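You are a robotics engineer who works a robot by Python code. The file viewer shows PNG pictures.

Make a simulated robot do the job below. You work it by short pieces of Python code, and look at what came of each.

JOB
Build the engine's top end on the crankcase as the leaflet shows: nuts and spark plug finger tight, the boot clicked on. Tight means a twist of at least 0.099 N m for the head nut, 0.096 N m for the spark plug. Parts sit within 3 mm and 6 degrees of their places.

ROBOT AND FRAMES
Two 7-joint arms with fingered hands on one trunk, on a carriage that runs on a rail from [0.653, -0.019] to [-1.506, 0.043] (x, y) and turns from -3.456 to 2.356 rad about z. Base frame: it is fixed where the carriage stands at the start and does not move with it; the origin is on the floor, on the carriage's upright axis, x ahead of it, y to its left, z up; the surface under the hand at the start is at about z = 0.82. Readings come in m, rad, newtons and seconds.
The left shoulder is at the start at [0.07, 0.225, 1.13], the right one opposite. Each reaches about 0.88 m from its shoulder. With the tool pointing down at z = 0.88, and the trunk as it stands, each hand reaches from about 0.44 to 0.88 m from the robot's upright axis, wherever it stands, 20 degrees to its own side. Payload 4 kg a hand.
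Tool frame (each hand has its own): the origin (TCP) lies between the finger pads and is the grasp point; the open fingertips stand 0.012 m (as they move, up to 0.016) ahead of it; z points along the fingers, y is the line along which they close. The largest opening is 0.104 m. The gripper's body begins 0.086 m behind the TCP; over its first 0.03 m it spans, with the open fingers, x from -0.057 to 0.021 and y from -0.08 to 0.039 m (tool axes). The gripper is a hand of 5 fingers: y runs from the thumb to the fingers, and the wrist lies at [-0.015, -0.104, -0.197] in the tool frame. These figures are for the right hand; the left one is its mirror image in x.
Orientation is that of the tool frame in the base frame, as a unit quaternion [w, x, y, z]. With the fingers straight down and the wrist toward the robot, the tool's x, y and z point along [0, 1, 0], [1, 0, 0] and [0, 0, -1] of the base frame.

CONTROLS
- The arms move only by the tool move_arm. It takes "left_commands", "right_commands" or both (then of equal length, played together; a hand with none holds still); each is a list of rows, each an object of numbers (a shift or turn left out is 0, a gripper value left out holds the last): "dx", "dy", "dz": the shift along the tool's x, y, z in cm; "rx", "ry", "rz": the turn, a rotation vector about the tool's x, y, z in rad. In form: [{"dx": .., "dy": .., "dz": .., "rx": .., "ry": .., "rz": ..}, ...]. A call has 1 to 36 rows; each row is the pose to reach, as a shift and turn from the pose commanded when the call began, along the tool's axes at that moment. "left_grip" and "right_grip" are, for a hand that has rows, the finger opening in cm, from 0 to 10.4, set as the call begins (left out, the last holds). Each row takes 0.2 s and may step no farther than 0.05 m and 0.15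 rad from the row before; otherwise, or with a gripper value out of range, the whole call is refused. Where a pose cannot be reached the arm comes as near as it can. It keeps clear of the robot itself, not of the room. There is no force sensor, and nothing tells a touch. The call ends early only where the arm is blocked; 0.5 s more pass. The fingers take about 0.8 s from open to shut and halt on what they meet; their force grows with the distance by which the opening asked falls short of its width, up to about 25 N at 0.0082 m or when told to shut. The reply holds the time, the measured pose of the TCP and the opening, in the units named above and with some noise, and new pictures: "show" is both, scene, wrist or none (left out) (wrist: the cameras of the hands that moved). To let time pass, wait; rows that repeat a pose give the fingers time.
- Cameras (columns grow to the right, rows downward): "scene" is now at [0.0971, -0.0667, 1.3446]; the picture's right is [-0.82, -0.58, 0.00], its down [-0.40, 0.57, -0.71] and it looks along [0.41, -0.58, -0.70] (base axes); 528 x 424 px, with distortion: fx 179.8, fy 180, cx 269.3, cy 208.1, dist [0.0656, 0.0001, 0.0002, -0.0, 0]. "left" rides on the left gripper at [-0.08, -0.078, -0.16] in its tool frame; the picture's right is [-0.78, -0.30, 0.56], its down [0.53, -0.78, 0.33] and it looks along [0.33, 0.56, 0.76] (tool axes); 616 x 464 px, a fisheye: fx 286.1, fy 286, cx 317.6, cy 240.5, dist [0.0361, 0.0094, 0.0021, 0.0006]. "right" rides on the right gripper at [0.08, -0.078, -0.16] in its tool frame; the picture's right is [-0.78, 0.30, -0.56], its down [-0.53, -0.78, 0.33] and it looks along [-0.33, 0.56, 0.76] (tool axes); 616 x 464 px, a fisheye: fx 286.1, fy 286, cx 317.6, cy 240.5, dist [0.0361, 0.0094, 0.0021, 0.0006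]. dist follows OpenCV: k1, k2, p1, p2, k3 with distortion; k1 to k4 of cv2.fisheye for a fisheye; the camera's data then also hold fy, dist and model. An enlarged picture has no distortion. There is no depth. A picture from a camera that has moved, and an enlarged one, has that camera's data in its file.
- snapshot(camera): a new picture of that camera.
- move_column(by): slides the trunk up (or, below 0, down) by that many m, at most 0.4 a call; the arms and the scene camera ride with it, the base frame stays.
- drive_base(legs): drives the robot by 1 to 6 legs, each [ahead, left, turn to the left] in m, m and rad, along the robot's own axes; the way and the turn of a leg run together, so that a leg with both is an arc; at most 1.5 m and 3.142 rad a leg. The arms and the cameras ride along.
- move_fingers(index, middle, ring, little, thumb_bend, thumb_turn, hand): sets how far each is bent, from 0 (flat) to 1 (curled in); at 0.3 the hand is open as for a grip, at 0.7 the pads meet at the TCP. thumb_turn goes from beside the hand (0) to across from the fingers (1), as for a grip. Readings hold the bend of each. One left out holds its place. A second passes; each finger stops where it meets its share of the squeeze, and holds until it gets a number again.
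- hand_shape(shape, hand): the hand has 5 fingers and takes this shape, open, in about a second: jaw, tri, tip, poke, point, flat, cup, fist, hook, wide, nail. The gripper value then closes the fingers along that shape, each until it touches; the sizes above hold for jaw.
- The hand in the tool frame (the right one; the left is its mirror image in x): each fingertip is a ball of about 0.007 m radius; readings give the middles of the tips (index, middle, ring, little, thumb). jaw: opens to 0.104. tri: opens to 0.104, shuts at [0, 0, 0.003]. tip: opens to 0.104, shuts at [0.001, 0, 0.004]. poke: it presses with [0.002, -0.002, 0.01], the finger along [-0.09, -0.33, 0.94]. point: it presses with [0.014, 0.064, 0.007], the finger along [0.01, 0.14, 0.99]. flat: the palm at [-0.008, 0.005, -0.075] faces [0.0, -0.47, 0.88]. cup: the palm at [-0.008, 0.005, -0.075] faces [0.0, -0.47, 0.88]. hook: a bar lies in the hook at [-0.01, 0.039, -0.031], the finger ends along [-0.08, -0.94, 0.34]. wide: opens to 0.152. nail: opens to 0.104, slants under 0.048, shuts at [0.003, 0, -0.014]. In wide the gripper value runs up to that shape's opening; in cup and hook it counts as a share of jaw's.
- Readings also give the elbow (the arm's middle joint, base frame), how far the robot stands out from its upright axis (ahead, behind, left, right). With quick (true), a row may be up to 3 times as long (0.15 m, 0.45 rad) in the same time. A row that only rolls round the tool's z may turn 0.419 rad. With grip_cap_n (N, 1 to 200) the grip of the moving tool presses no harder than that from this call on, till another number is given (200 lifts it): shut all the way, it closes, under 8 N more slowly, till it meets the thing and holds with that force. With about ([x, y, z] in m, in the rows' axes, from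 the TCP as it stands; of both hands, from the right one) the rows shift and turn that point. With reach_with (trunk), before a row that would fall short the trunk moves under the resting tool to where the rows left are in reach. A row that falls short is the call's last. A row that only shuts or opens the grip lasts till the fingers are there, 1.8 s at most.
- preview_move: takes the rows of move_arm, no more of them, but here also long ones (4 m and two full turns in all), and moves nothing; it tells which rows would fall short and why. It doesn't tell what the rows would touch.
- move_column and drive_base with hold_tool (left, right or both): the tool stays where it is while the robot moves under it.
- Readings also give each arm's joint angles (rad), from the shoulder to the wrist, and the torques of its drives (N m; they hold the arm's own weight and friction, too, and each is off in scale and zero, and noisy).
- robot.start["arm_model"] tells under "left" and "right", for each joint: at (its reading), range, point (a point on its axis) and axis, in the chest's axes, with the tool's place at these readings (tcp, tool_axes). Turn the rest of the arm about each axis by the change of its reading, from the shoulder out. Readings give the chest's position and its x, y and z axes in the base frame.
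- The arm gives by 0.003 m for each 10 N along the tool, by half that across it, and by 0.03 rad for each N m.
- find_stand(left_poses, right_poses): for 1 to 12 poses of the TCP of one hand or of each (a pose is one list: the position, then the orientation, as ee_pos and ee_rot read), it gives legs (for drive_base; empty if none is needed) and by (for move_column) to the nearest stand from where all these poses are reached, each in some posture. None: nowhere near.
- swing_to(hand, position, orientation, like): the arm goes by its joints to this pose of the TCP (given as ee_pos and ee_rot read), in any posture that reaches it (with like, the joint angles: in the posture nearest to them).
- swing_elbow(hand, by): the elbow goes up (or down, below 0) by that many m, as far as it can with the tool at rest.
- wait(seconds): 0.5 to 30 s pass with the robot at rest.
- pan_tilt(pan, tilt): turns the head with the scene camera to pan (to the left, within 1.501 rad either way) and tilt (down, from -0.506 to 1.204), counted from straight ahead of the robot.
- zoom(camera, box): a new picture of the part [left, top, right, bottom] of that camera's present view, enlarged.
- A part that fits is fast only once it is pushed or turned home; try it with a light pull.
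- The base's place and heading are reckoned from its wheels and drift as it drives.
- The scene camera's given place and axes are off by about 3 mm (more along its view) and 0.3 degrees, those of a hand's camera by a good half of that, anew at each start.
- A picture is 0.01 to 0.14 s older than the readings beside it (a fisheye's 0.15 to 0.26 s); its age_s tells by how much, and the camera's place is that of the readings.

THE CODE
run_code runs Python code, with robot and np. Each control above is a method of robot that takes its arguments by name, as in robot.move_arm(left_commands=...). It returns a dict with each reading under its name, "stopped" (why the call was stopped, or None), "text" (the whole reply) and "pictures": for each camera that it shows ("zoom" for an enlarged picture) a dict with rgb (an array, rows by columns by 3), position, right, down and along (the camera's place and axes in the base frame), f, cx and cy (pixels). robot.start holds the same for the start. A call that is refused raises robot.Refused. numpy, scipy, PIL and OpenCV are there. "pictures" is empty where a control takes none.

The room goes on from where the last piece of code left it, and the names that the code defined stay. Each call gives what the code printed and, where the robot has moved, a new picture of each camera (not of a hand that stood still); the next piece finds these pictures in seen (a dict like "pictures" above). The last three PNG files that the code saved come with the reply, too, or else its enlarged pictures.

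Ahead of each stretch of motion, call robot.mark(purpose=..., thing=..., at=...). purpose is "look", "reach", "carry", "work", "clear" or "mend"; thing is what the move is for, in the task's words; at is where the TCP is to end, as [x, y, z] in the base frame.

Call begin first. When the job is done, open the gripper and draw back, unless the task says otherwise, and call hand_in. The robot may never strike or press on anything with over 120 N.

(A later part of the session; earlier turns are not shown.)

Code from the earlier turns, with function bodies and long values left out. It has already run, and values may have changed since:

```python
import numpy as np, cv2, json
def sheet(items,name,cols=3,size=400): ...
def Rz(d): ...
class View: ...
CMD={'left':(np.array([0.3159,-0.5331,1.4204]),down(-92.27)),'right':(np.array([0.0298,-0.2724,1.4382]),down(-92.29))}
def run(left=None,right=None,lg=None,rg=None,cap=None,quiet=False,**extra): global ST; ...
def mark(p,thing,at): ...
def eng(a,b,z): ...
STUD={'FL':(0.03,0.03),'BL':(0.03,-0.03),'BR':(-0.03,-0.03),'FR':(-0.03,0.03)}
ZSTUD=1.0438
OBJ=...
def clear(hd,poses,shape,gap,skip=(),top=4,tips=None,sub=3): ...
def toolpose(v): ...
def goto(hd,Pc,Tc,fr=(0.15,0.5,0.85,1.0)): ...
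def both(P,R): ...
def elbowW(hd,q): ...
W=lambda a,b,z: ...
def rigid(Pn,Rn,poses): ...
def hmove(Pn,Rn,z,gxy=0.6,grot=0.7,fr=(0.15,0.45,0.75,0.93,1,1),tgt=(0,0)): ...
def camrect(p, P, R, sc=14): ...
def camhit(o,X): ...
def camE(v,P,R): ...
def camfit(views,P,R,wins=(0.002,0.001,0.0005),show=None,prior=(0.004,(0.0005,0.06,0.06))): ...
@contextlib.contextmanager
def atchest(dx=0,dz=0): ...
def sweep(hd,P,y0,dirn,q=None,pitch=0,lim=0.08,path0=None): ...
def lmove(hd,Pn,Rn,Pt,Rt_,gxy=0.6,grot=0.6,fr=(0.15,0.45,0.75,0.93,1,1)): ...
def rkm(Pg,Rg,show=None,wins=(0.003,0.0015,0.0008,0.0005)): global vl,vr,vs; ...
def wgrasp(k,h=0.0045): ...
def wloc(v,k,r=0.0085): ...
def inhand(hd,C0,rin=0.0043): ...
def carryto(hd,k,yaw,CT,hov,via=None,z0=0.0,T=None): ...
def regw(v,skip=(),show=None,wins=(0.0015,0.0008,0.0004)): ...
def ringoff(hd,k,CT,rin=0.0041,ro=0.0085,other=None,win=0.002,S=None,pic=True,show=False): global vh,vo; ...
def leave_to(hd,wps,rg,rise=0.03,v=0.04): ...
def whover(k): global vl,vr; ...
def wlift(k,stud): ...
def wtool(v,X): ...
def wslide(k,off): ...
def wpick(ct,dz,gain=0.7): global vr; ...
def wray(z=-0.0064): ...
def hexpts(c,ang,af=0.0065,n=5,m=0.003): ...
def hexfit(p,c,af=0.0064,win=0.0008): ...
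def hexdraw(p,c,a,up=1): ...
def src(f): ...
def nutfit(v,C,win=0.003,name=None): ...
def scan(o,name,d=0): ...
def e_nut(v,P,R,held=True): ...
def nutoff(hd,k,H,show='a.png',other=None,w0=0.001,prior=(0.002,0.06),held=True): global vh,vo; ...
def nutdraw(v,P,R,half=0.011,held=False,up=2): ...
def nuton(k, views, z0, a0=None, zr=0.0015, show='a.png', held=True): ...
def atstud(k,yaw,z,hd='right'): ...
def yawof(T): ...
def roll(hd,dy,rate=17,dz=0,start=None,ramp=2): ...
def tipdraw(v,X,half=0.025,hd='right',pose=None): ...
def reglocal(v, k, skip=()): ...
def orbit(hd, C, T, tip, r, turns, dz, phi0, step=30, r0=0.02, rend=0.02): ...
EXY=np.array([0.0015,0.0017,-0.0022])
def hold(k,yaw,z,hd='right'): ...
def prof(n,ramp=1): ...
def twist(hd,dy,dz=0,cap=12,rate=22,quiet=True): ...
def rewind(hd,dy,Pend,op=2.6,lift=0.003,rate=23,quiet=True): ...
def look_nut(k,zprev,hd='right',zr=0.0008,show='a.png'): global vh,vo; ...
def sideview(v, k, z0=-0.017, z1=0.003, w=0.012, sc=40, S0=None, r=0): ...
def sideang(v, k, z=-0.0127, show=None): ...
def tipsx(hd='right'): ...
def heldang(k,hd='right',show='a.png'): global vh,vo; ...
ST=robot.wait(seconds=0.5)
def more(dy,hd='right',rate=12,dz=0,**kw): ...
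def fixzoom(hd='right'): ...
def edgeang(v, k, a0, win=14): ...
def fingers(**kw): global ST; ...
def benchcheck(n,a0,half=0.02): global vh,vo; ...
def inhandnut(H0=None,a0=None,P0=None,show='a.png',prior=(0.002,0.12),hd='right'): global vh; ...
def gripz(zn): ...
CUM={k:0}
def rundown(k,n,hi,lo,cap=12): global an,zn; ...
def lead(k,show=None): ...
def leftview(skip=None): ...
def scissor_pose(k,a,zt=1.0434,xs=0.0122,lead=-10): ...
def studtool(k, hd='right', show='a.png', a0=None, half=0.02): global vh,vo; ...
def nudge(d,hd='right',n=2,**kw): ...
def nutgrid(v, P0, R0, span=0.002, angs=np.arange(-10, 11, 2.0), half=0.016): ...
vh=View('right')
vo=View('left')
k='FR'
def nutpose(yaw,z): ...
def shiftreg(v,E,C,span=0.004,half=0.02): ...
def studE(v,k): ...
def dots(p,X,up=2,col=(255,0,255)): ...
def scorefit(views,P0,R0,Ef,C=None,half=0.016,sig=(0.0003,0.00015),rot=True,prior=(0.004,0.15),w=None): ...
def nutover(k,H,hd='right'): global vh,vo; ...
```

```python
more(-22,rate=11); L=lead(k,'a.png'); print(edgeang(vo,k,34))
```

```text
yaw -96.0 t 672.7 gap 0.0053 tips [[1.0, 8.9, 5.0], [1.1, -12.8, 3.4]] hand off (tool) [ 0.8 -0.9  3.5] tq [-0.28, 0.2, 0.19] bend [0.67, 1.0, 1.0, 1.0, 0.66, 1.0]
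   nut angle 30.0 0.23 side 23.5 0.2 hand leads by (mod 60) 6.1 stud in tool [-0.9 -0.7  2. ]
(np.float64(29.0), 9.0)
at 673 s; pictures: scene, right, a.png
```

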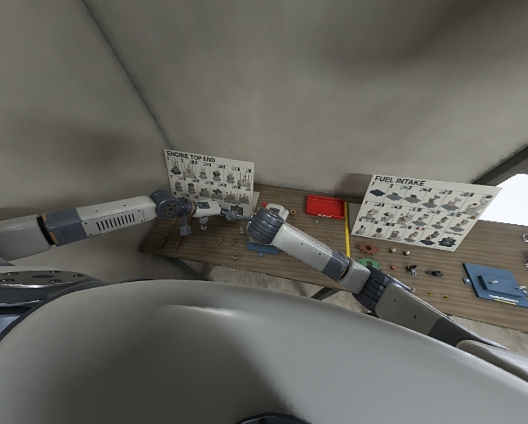

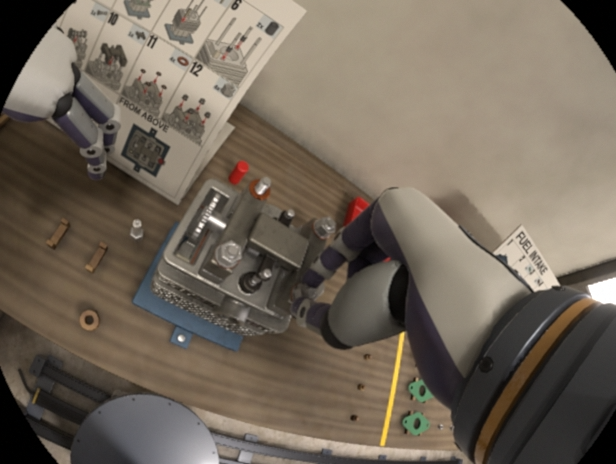

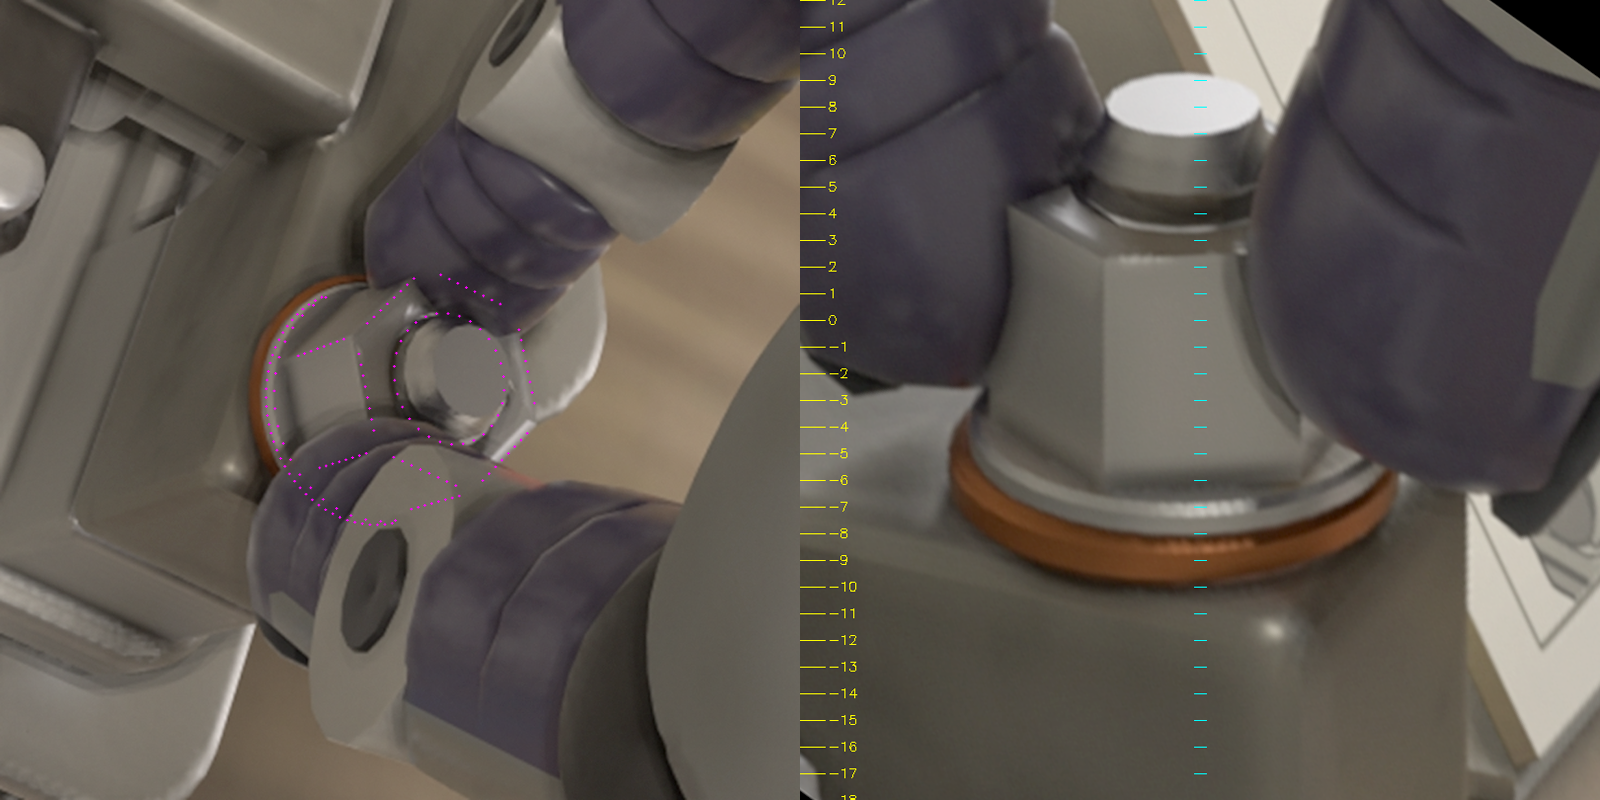

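```python
CUM[k]+=210; an=30.; zn=ZSTUD-0.0131
rewind('right',30-yawof(CMD['right'][1]),hold(k,30,gripz(zn))[0],op=2.4,lift=0.0015)
c=studtool(k,a0=30); print(sideang(vh,k,-0.0131),ST['right_ee_pos'])
```

```text
back to 30 t 675.5
   nut in tool [ 0.3 -1.1  5.9] lead -0.0 index: along flat 0.4 out 20.3 | thumb: along flat -0.3 out 18.6 score 0.37
(np.float64(30.5), np.float32(0.39682695)) [0.456, -0.4341, 1.0445]
at 675 s; pictures: scene, right, a.png
```

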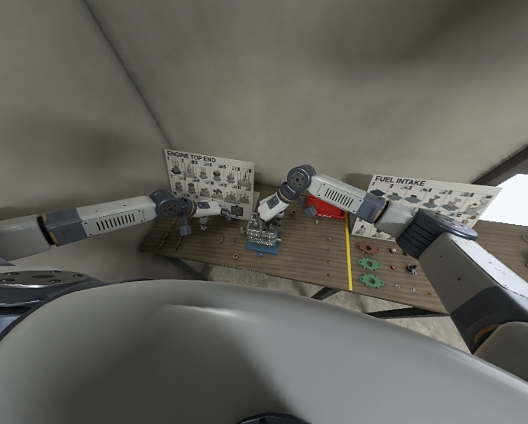

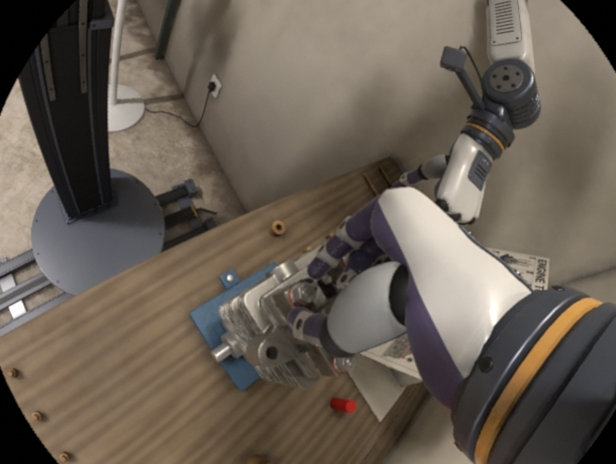

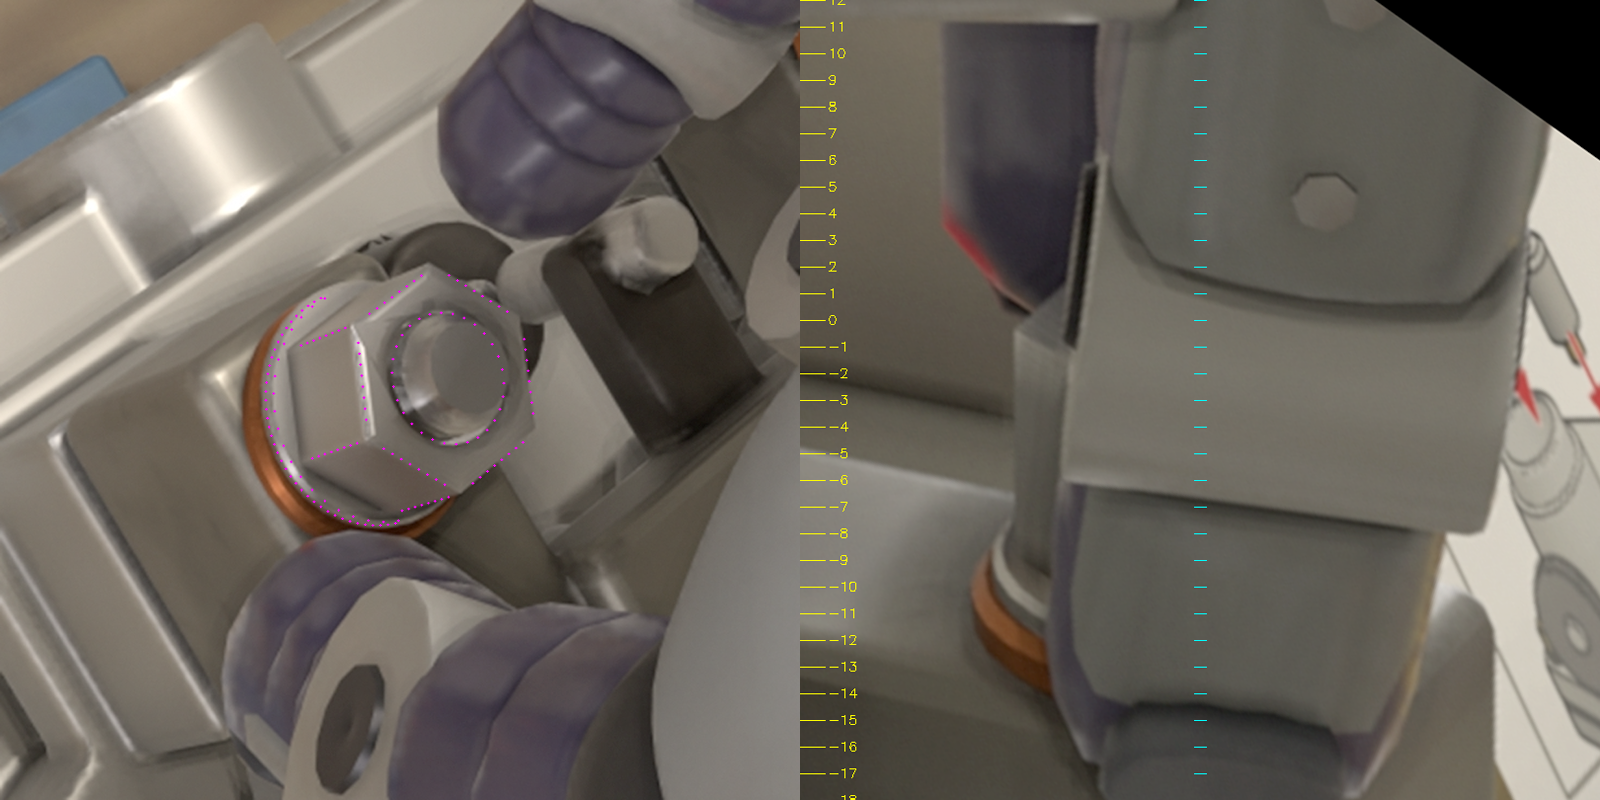

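```python
def lead2(k,lo_=-6,hi_=36,show='a.png',hd='right'):
    global vh,vo
    vh=View(hd); P,T=toolpose(vh); y=yawof(T); Pk=eng(*STUD[k],ZSTUD-0.0131)
    Pn,Rn,s=nutgrid(vh,Pk,Rz(y),0.003,np.arange(lo_,hi_+.1,3.)); L=(np.degrees(np.arctan2(Rn[1,0],Rn[0,0]))-y+180)%360-180
    Pn,Rn,s=nutgrid(vh,Pn,Rn,0.0003,np.arange(-3,3.1,0.75)); L=(np.degrees(np.arctan2(Rn[1,0],Rn[0,0]))-y+180)%360-180
    print('   lead',round(L,1),'nut angle',round((y+L)%60,1),'score',s)
    if show: vo=leftview(); sheet([nutdraw(vh,Pn,Rn,0.016),sideview(vo,k,z0=-0.018,z1=0.012,w=0.015,r=0.008,sc=27)],show,2,800)
    return L
mark('work','head nut',CMD['right'][0]+EXY)
twist('right',-26,cap=12,rate=13); L=lead2(k)
```

```text
twist to 4 t 677.2 gap 0.0102 tips [[1.8, 9.9, 4.5], [-2.0, -12.3, 2.5]] tq [0.11, 0.5, 0.14]
   lead 20.2 nut angle 24.4 score 0.331
at 677 s; pictures: scene, right, a.png
```

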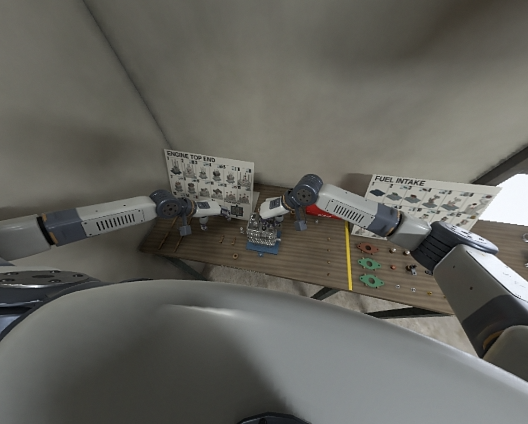

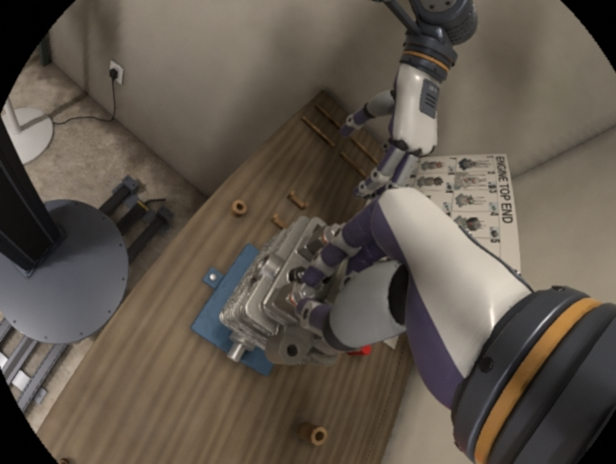

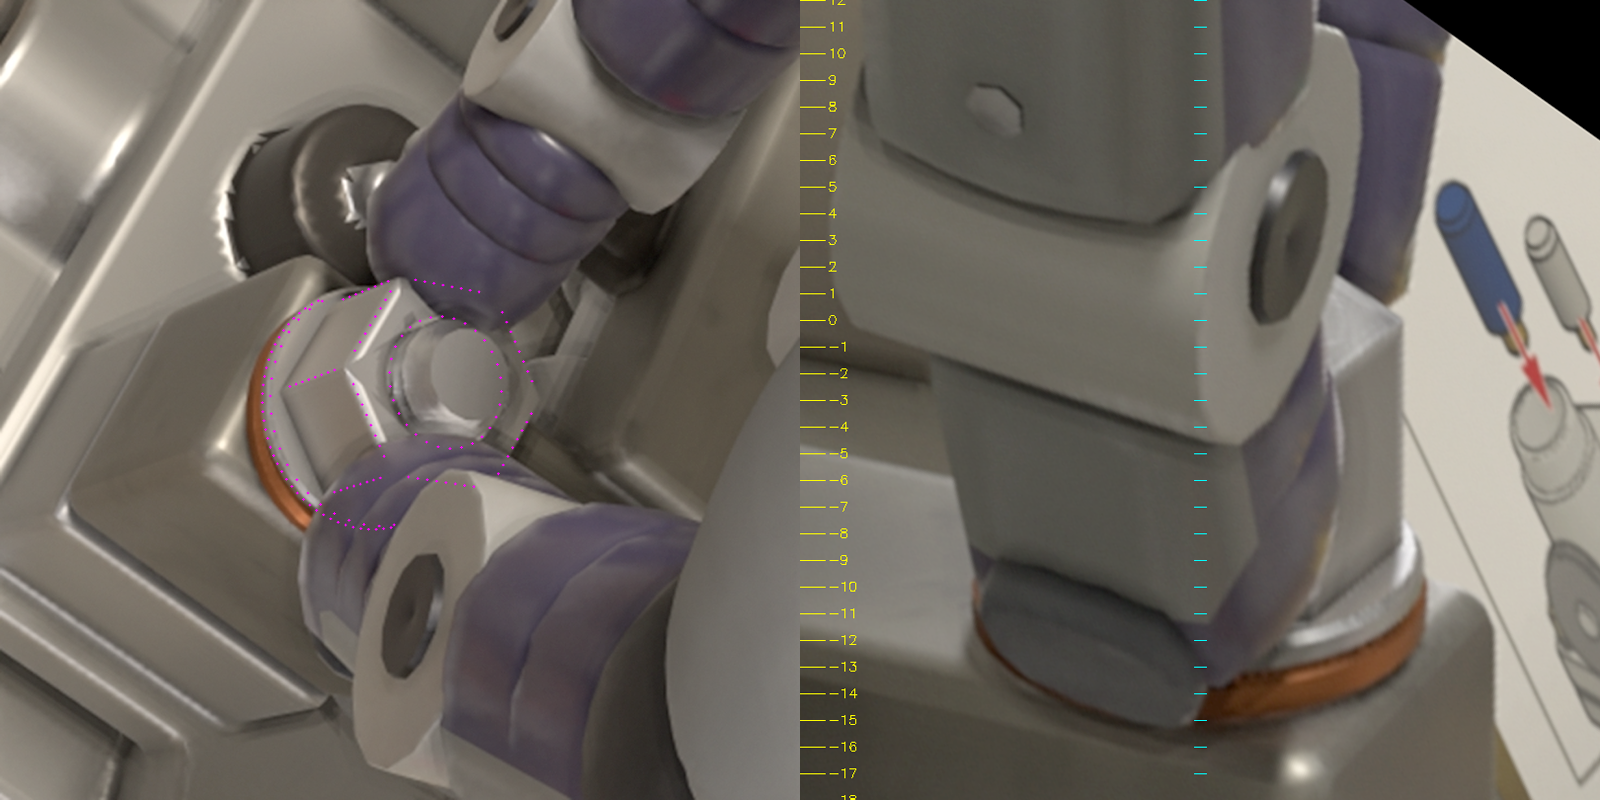

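```python
fingers(index=0.61,thumb_bend=0.61,thumb_turn=0.942)
L=lead2(k,show=None); aN=yawof(toolpose(vh)[1])+L; print(aN)
Ps,Ts=scissor_pose(k,aN,zt=1.0418,xs=0.0070,lead=5); print(yawof(Ts),np.round((Ps-CMD['right'][0])*1000,1))
tp=np.array(ST['right_fingertips']); print(clear('right',[(Ps+EXY,Ts)],'tip',0.02,tips=tp,skip=('studFR',)))
```

```text
{'index': 0.61, 'thumb_bend': 0.61, 'thumb_turn': 0.942, 'hand': 'right'} t 678.6 None gap 0.0249 shape fingers tips [[3.9, 19.5, 3.6], [7.0, -20.6, 3.4]] hand off (tool) [-0.2  1.5  2.9] tq [0.29, 0.52, 0.07] bend [0.61, 1.0, 1.0, 1.0, 0.61, 0.97]
   lead 19.5 nut angle 23.6 score 0.39
23.62077574223858
18.62077574223858 [ 2.2 -6.6 -3.4]
[(1.5, 'adjust', 'f0'), (6.7, 'railR', 'f0'), (14.3, 'bridge', 'f0'), (18.4, 'cam', 'thumb')]
at 679 s; pictures: scene, right, 7185_zoom.png, 7186_zoom.png
```

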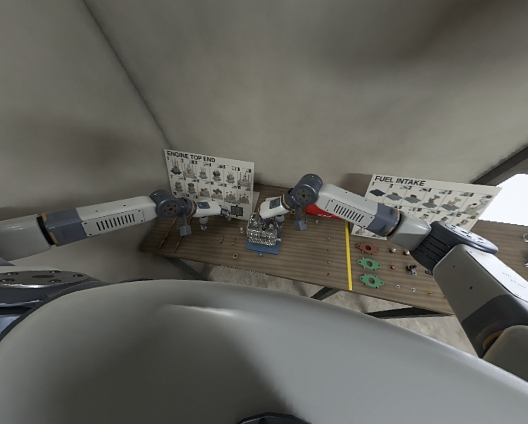

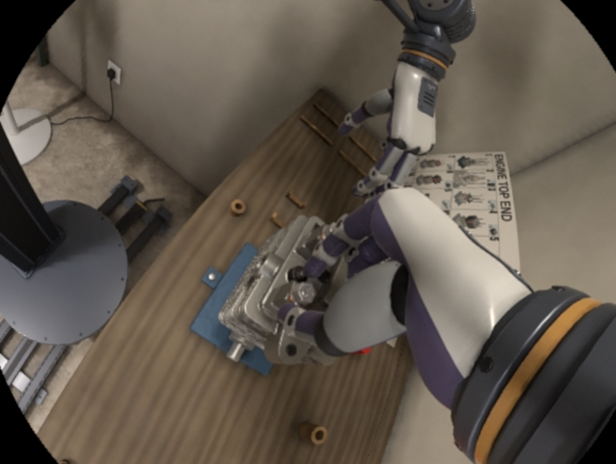

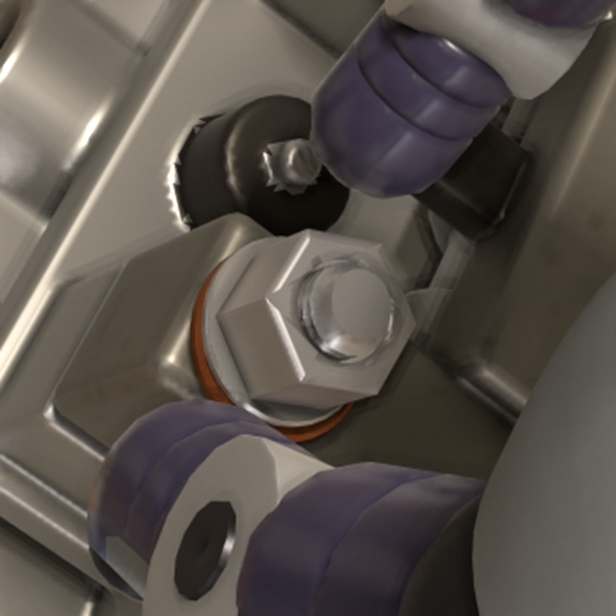

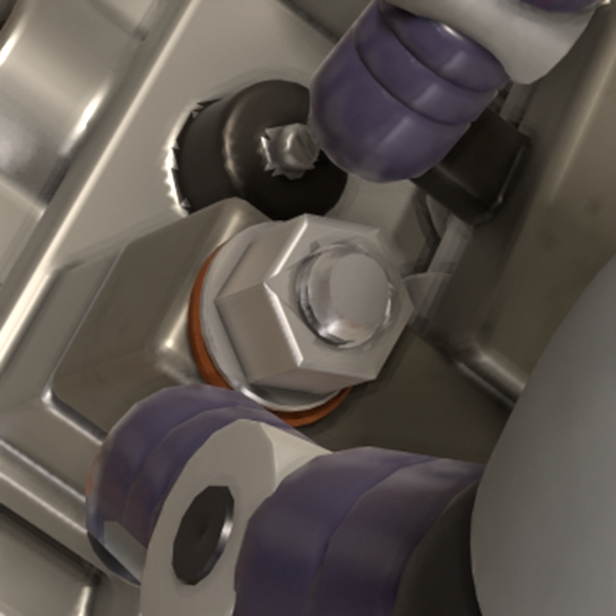

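```python
Ps,Ts=scissor_pose(k,aN,zt=1.0420,xs=0.0066,lead=5)
run(right=goto('right',Ps,Ts,fr=(0.2,0.55,0.85,1.0)),cap=22,quiet=True); print(ST['t'],ST['right_shape'],ST['right_ee_pos'],tipsx())
c=studtool(k,a0=aN)
```

```text
679.8 fingers [0.459, -0.44, 1.0411] [[6.5, 18.4, 4.1], [7.0, -20.6, 3.4]]
   nut in tool [ 5.9 -0.3  1.7] lead 5.0 index: along flat 1.0 out 18.6 | thumb: along flat 2.9 out 20.2 score 0.41
at 680 s; pictures: scene, right, a.png
```

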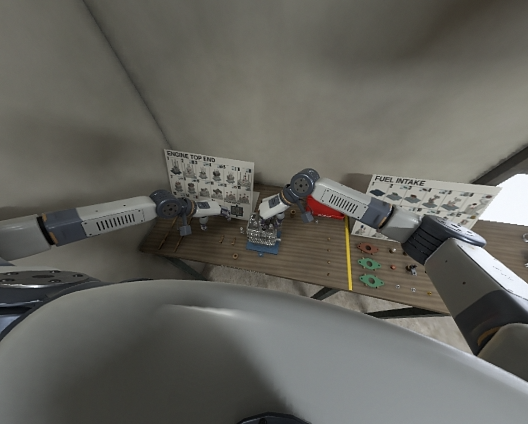

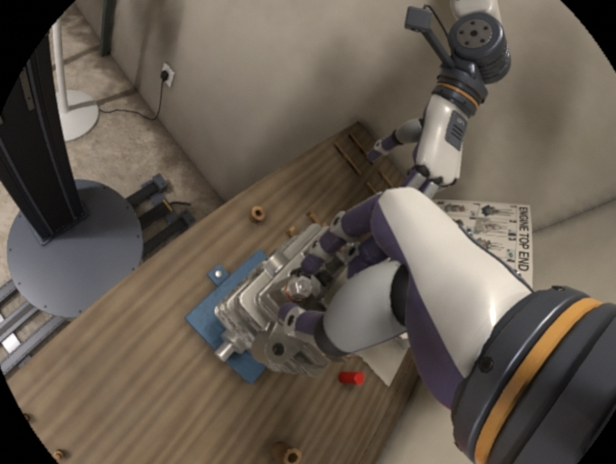

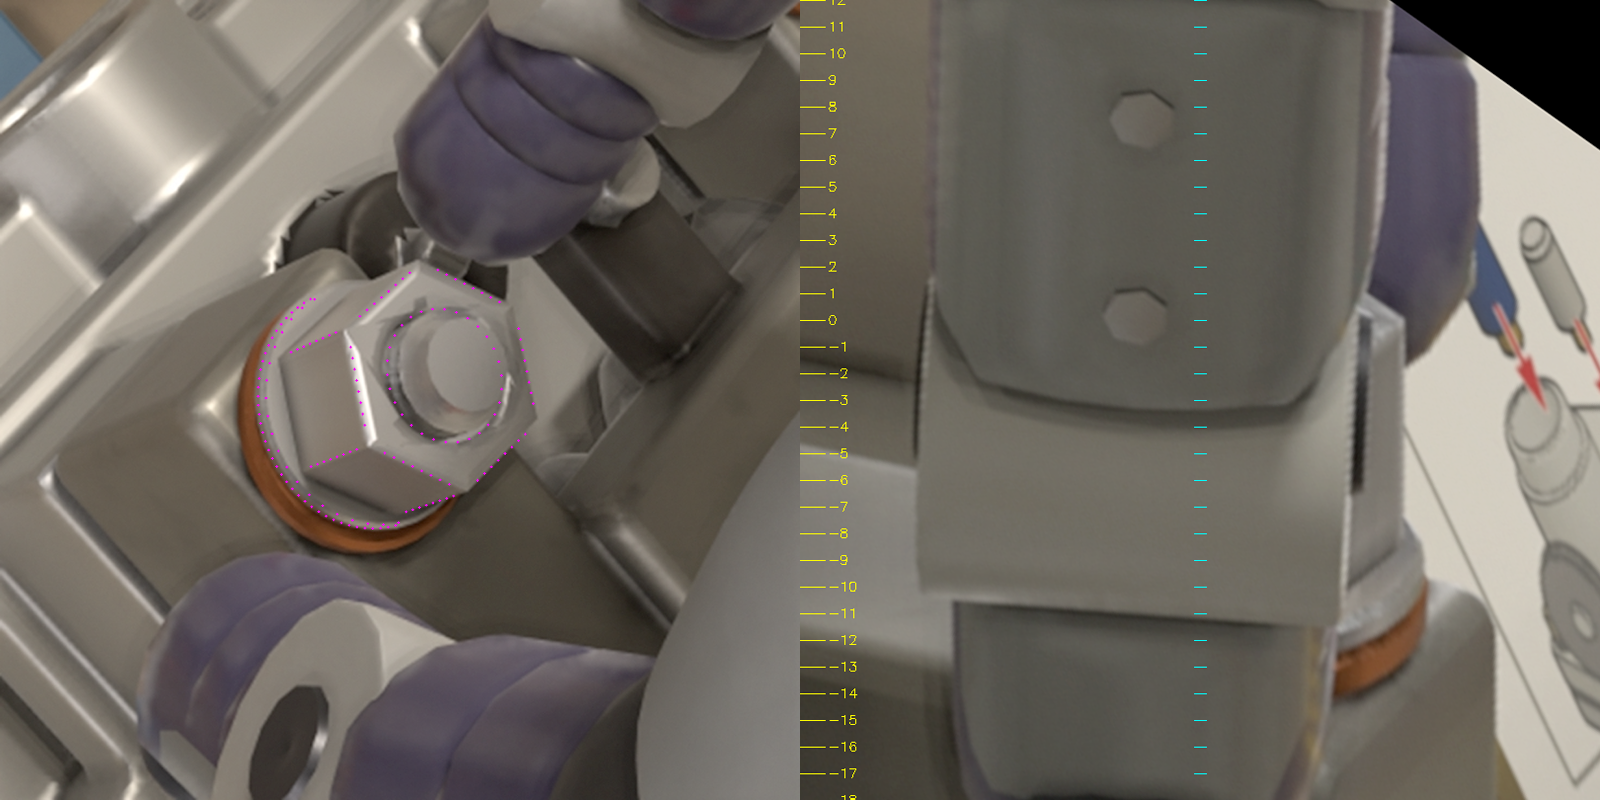

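```python
nudge([-1.5,0,0],n=2); c=studtool(k,a0=aN)
if 0.0065<c[0]<0.0080:
    fingers(index=0.78,thumb_bend=0.78); L=lead2(k,-12,15,show=None); c=studtool(k,a0=yawof(toolpose(vh)[1])+L)
```

```text
nut in tool [ 6.6 -0.   3.6] lead 5.0 index: along flat 1.7 out 18.3 | thumb: along flat 2.2 out 20.5 score 0.38
{'index': 0.78, 'thumb_bend': 0.78, 'hand': 'right'} t 681.5 None gap 0.0072 shape fingers tips [[7.9, 14.3, 3.3], [8.8, -7.6, 1.9]] hand off (tool) [-0.8 -2.1  3.7] tq [1.07, 0.89, 0.21] bend [0.66, 1.0, 1.0, 1.0, 0.68, 0.98]
   lead -12.0 nut angle 6.6 score 0.282
   nut in tool [9.  2.7 1.5] lead -12.0 index: along flat -1.4 out 11.6 | thumb: along flat -2.3 out 10.0 score 0.28
at 682 s; pictures: scene, right, a.png
```

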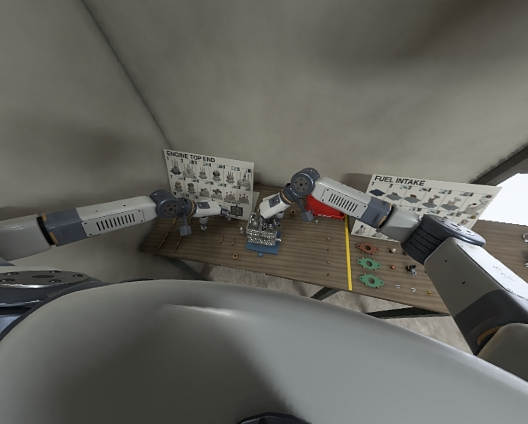

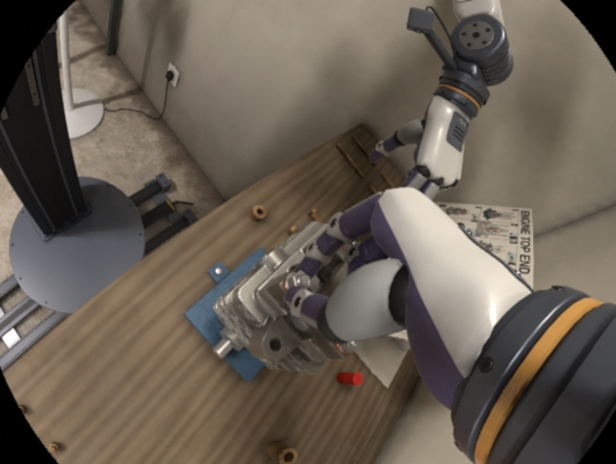

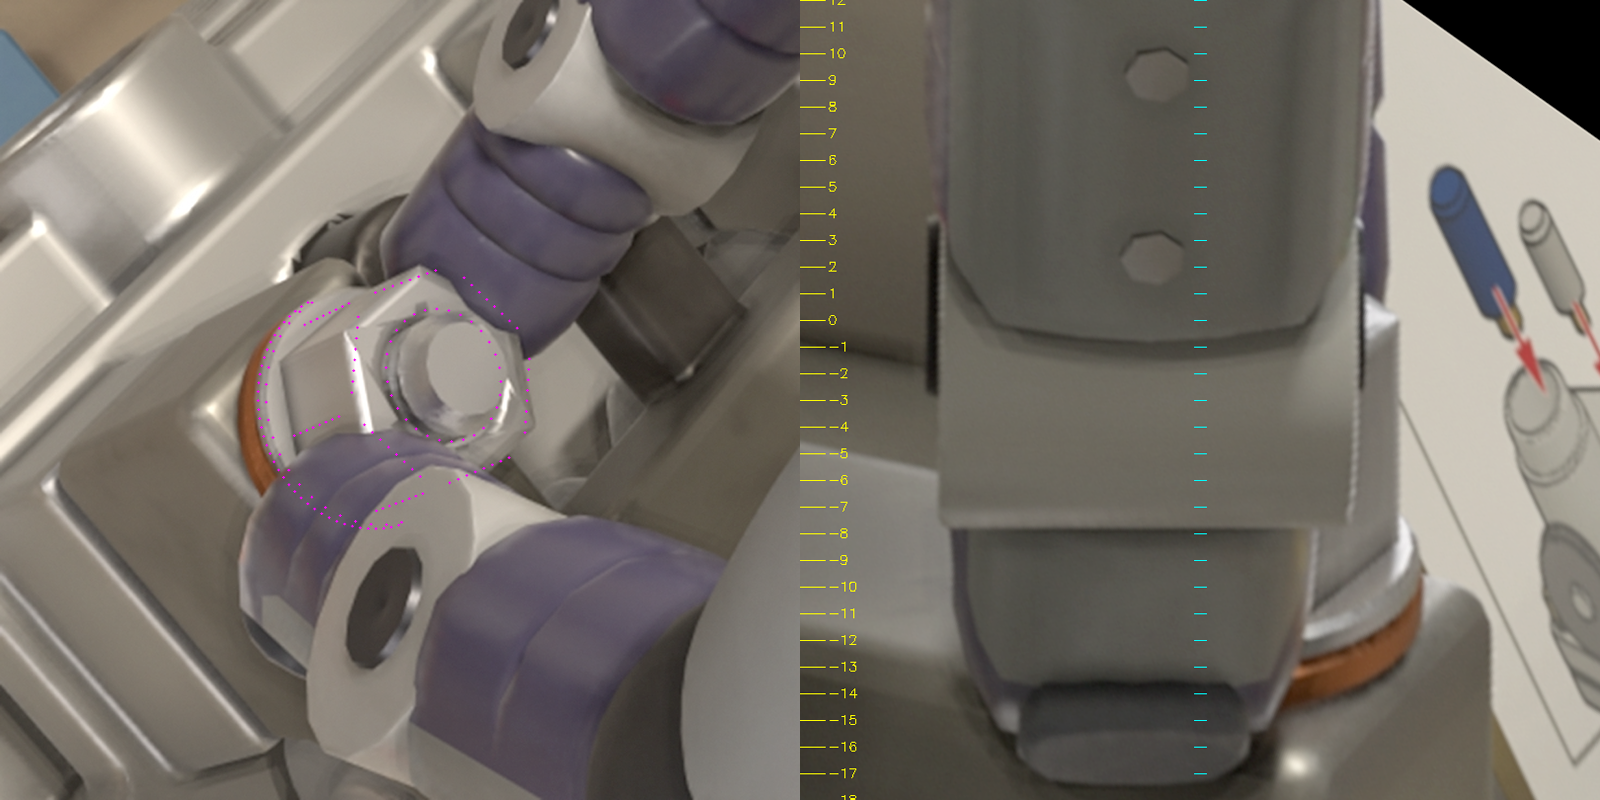

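```python
import linecache
ks=sorted([int(x[4:]) for x in linecache.cache if x.startswith('code') and x[4:].isdigit()])
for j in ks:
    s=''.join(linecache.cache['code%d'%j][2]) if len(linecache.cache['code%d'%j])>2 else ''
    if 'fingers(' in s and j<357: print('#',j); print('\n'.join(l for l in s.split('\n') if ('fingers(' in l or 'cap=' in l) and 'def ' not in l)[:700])
c=studtool(k,a0=aN); print(ST['text'])
```

```text
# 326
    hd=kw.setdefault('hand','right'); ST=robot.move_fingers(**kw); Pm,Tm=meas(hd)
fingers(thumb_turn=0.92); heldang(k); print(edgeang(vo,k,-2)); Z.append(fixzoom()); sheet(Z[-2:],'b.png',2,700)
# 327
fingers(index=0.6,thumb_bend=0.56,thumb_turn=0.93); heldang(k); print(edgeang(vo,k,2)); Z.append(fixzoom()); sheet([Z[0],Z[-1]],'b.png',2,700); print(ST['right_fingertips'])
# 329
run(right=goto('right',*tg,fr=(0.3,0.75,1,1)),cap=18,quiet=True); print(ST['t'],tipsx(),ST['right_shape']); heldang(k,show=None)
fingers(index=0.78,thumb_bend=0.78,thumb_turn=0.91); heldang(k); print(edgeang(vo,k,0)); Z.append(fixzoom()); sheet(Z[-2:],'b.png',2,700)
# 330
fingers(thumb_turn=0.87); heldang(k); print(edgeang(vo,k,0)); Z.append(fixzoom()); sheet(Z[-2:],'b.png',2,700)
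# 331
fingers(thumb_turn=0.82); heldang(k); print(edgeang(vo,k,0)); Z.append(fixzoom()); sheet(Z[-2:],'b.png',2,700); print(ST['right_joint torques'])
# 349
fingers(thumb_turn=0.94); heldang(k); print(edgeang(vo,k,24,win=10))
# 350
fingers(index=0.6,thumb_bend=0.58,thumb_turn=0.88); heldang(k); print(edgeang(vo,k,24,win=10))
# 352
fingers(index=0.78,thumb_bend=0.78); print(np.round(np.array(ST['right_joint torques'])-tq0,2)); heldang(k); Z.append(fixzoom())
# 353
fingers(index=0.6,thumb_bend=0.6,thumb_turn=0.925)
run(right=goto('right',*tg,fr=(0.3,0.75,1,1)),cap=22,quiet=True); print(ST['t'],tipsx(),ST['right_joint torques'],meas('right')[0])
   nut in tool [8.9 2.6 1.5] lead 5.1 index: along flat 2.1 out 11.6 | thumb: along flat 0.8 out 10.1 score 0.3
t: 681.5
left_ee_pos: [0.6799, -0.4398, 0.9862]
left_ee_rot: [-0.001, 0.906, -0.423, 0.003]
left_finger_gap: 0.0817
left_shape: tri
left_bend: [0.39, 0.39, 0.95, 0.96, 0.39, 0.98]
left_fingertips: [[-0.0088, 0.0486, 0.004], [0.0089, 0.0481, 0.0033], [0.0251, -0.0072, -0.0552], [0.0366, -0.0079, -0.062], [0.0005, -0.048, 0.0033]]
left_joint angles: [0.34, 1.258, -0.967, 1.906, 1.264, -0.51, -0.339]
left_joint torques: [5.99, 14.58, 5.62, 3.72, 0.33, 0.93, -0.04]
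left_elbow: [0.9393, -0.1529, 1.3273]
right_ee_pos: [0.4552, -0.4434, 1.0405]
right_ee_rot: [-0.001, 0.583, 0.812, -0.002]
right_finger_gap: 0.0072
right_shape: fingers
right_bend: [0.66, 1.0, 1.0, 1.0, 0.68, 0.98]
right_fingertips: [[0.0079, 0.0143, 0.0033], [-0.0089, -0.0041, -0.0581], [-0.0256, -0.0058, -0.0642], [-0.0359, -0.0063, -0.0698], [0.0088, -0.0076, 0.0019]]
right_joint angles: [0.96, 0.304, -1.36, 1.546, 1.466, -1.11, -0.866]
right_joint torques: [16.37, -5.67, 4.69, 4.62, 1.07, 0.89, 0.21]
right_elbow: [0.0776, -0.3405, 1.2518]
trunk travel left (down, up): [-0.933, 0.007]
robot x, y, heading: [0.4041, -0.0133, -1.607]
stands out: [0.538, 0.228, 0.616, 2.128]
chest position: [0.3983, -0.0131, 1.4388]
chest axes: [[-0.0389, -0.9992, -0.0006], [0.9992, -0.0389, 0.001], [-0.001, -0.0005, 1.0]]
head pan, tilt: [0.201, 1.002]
at 682 s; pictures: a.png
```

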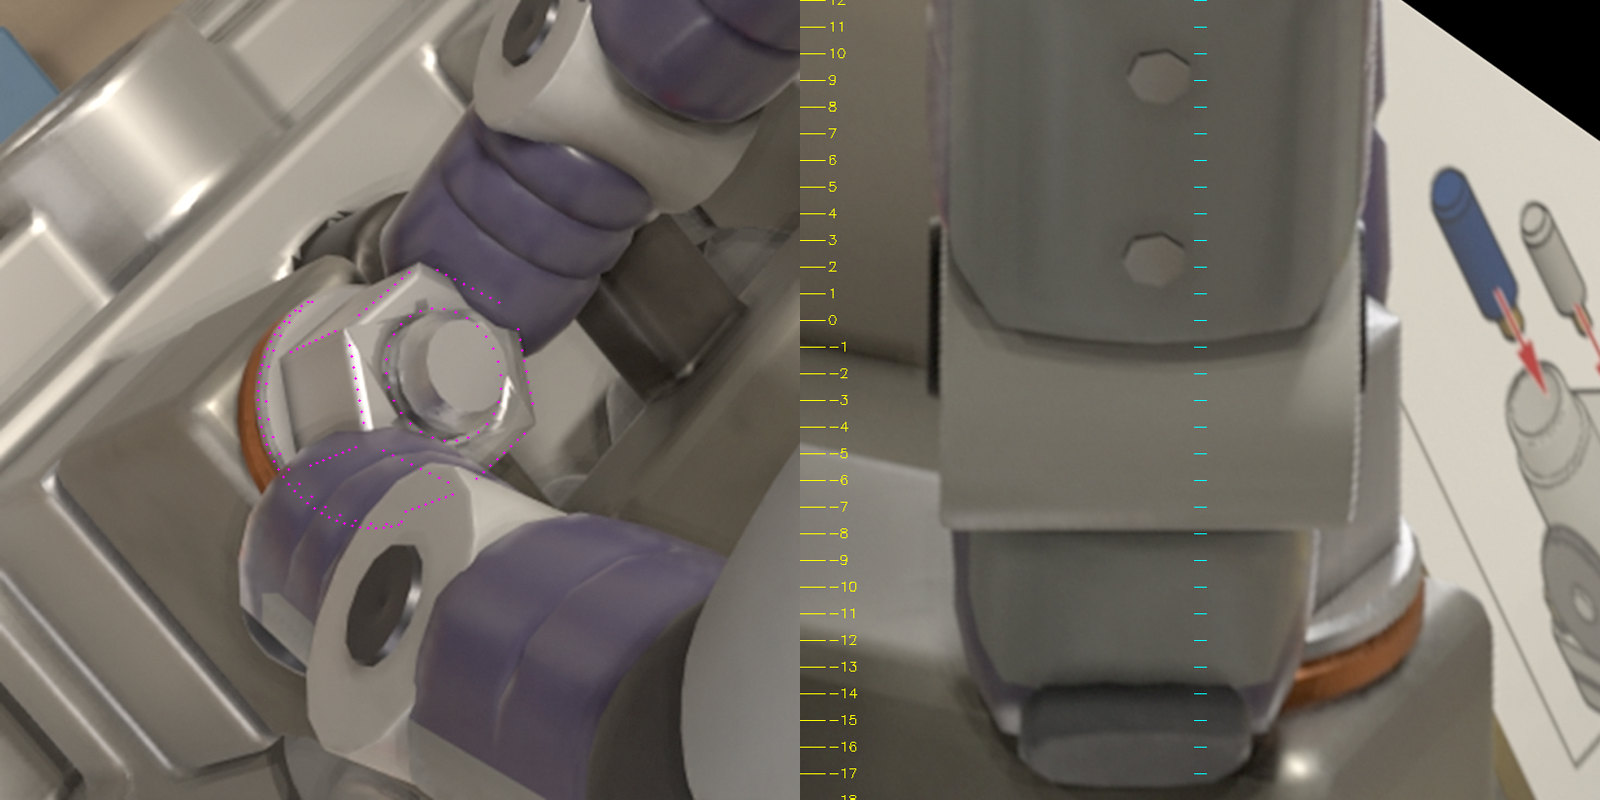

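```python
nudge([0,0,-1.2],n=2); print(ST['t'],tipsx(),ST['right_ee_pos'],ST['right_joint torques'][4:],ST['right_bend']); c=studtool(k,a0=aN)
```

```text
682.0 [[7.9, 14.3, 3.3], [8.8, -7.6, 1.9]] [0.4553, -0.4434, 1.0406] [1.12, 0.85, 0.26] [0.66, 1.0, 1.0, 1.0, 0.68, 0.98]
   nut in tool [9.4 2.8 1.7] lead 5.0 index: along flat 2.5 out 11.3 | thumb: along flat 0.3 out 10.4 score 0.3
at 682 s; pictures: scene, a.png
```

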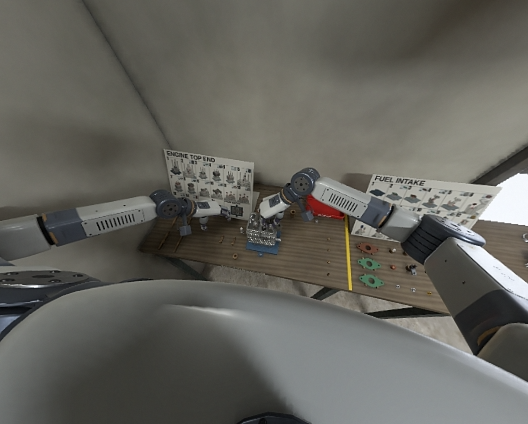

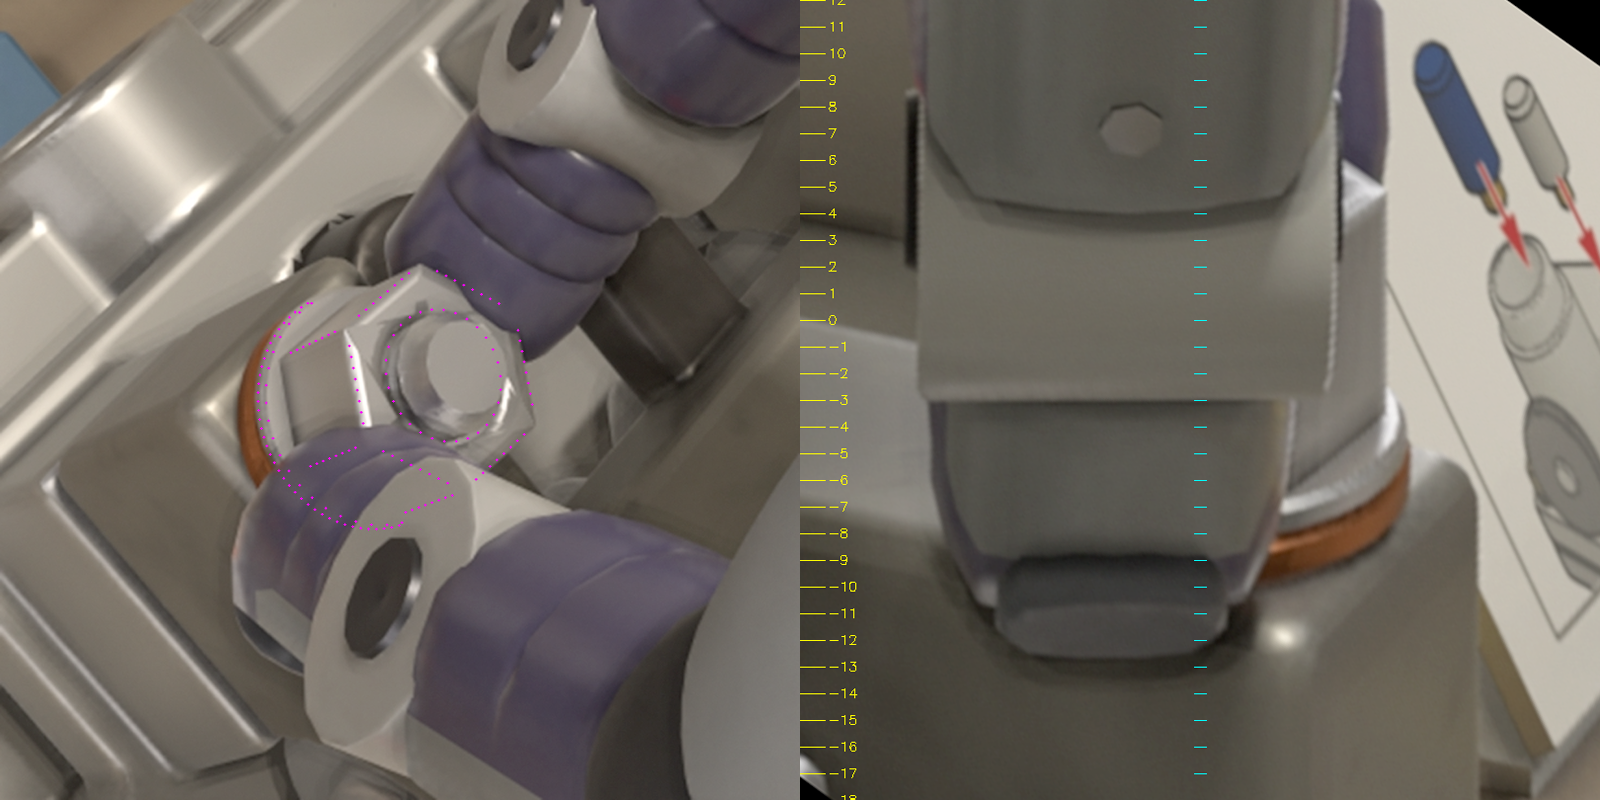

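```python
nudge([0,0,-1.2],n=2); print(ST['t'],tipsx(),ST['right_ee_pos'],ST['right_joint torques'][4:],ST['right_bend'])
fingers(index=0.79,thumb_bend=0.79); print(ST['right_ee_pos']); c=studtool(k,a0=aN)
```

```text
682.7 [[7.9, 14.3, 3.3], [8.8, -7.6, 1.9]] [0.4552, -0.4443, 1.0417] [1.2, 0.77, 0.32] [0.65, 1.0, 1.0, 1.0, 0.68, 0.98]
{'index': 0.79, 'thumb_bend': 0.79, 'hand': 'right'} t 683.6 None gap 0.008 shape fingers tips [[5.6, 14.1, 1.8], [12.9, -8.2, 1.5]] hand off (tool) [-3.  -1.6  4.6] tq [1.28, 0.65, 0.36] bend [0.67, 1.0, 1.0, 1.0, 0.69, 0.95]
[0.4564, -0.4453, 1.042]
   nut in tool [9.5 2.9 2.9] lead 5.0 index: along flat 4.8 out 10.9 | thumb: along flat 4.4 out 10.7 score 0.29
at 684 s; pictures: scene, a.png
```

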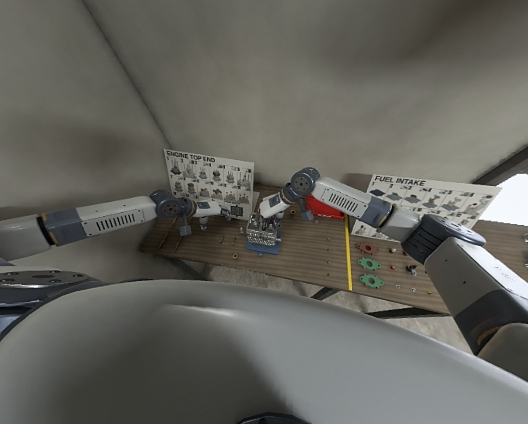

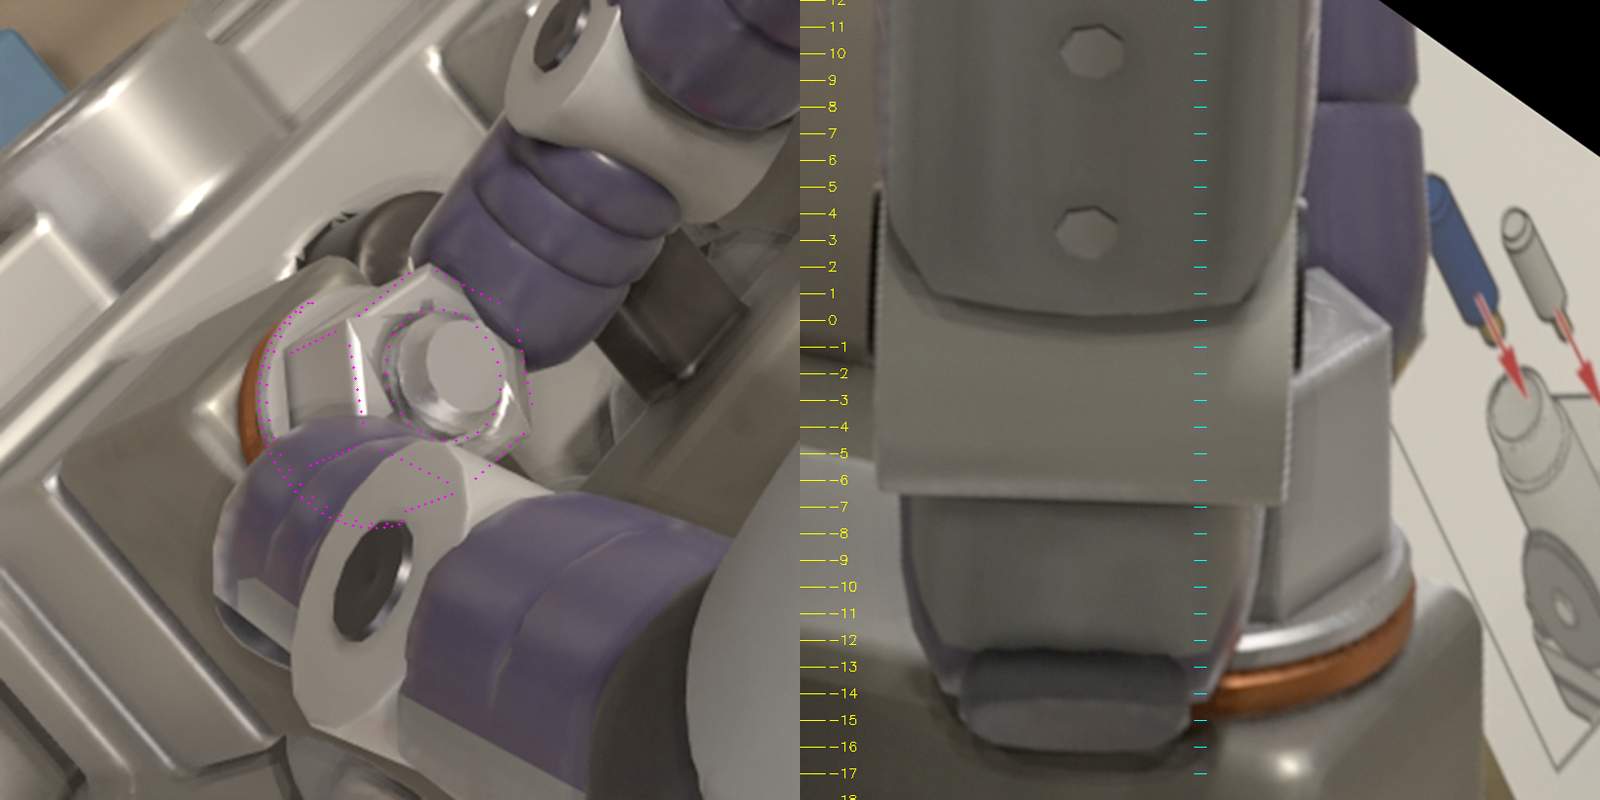

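```python
mark('mend','head nut',CMD['right'][0]+EXY)
fingers(index=0.61,thumb_bend=0.61,thumb_turn=0.942)
def nutang(k,a0,win=12,hd='right'):
    # flats' angle by the hand camera with the fingers open
    global vh
    vh=View(hd); Pk=eng(*STUD[k],ZSTUD-0.0131); Pn,Rn,s=nutgrid(vh,Pk,Rz(a0),0.003,np.arange(-win,win+.1,2.))
    Pn,Rn=edgefitv([vh],Pn,Rn,lambda v,P,R:e_nut(v,P,R,False),wins=(0.0005,0.0003,0.0002),prior=([0.001,0.001,0.001],[0.002,0.002,0.1]),occ=False,half=0.016,tile=0.016,verbose=False)
    a=np.degrees(np.arctan2(Rn[1,0],Rn[0,0])); print('   nut angle',round(a,1),'score',s); return a
aN=nutang(k,18)
Ps,Ts=scissor_pose(k,aN,zt=1.0431,xs=0.0072,lead=5)
run(right=goto('right',Ps,Ts,fr=(0.3,0.75,1.0)),cap=20,quiet=True); print(ST['t'],ST['right_shape'],ST['right_ee_pos'],tipsx())
c=studtool(k,a0=aN); nutang(k,aN,4)
```

```text
{'index': 0.61, 'thumb_bend': 0.61, 'thumb_turn': 0.942, 'hand': 'right'} t 684.9 None gap 0.0242 shape fingers tips [[5.2, 19.2, 4.6], [7.7, -21.4, 2.7]] hand off (tool) [-0.3  0.1  2.6] tq [0.4, 0.38, 0.14] bend [0.61, 1.0, 1.0, 1.0, 0.61, 0.97]
   nut angle 9.8 score 0.434
686.0 fingers [0.4549, -0.4409, 1.0435] [[5.2, 19.2, 4.6], [7.7, -21.4, 2.7]]
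   nut in tool [ 7.3 -0.2  3.6] lead 5.1 index: along flat 3.9 out 19.2 | thumb: along flat 2.3 out 21.0 score 0.39
   nut angle 9.2 score 0.411
at 686 s; pictures: scene, right, a.png
```

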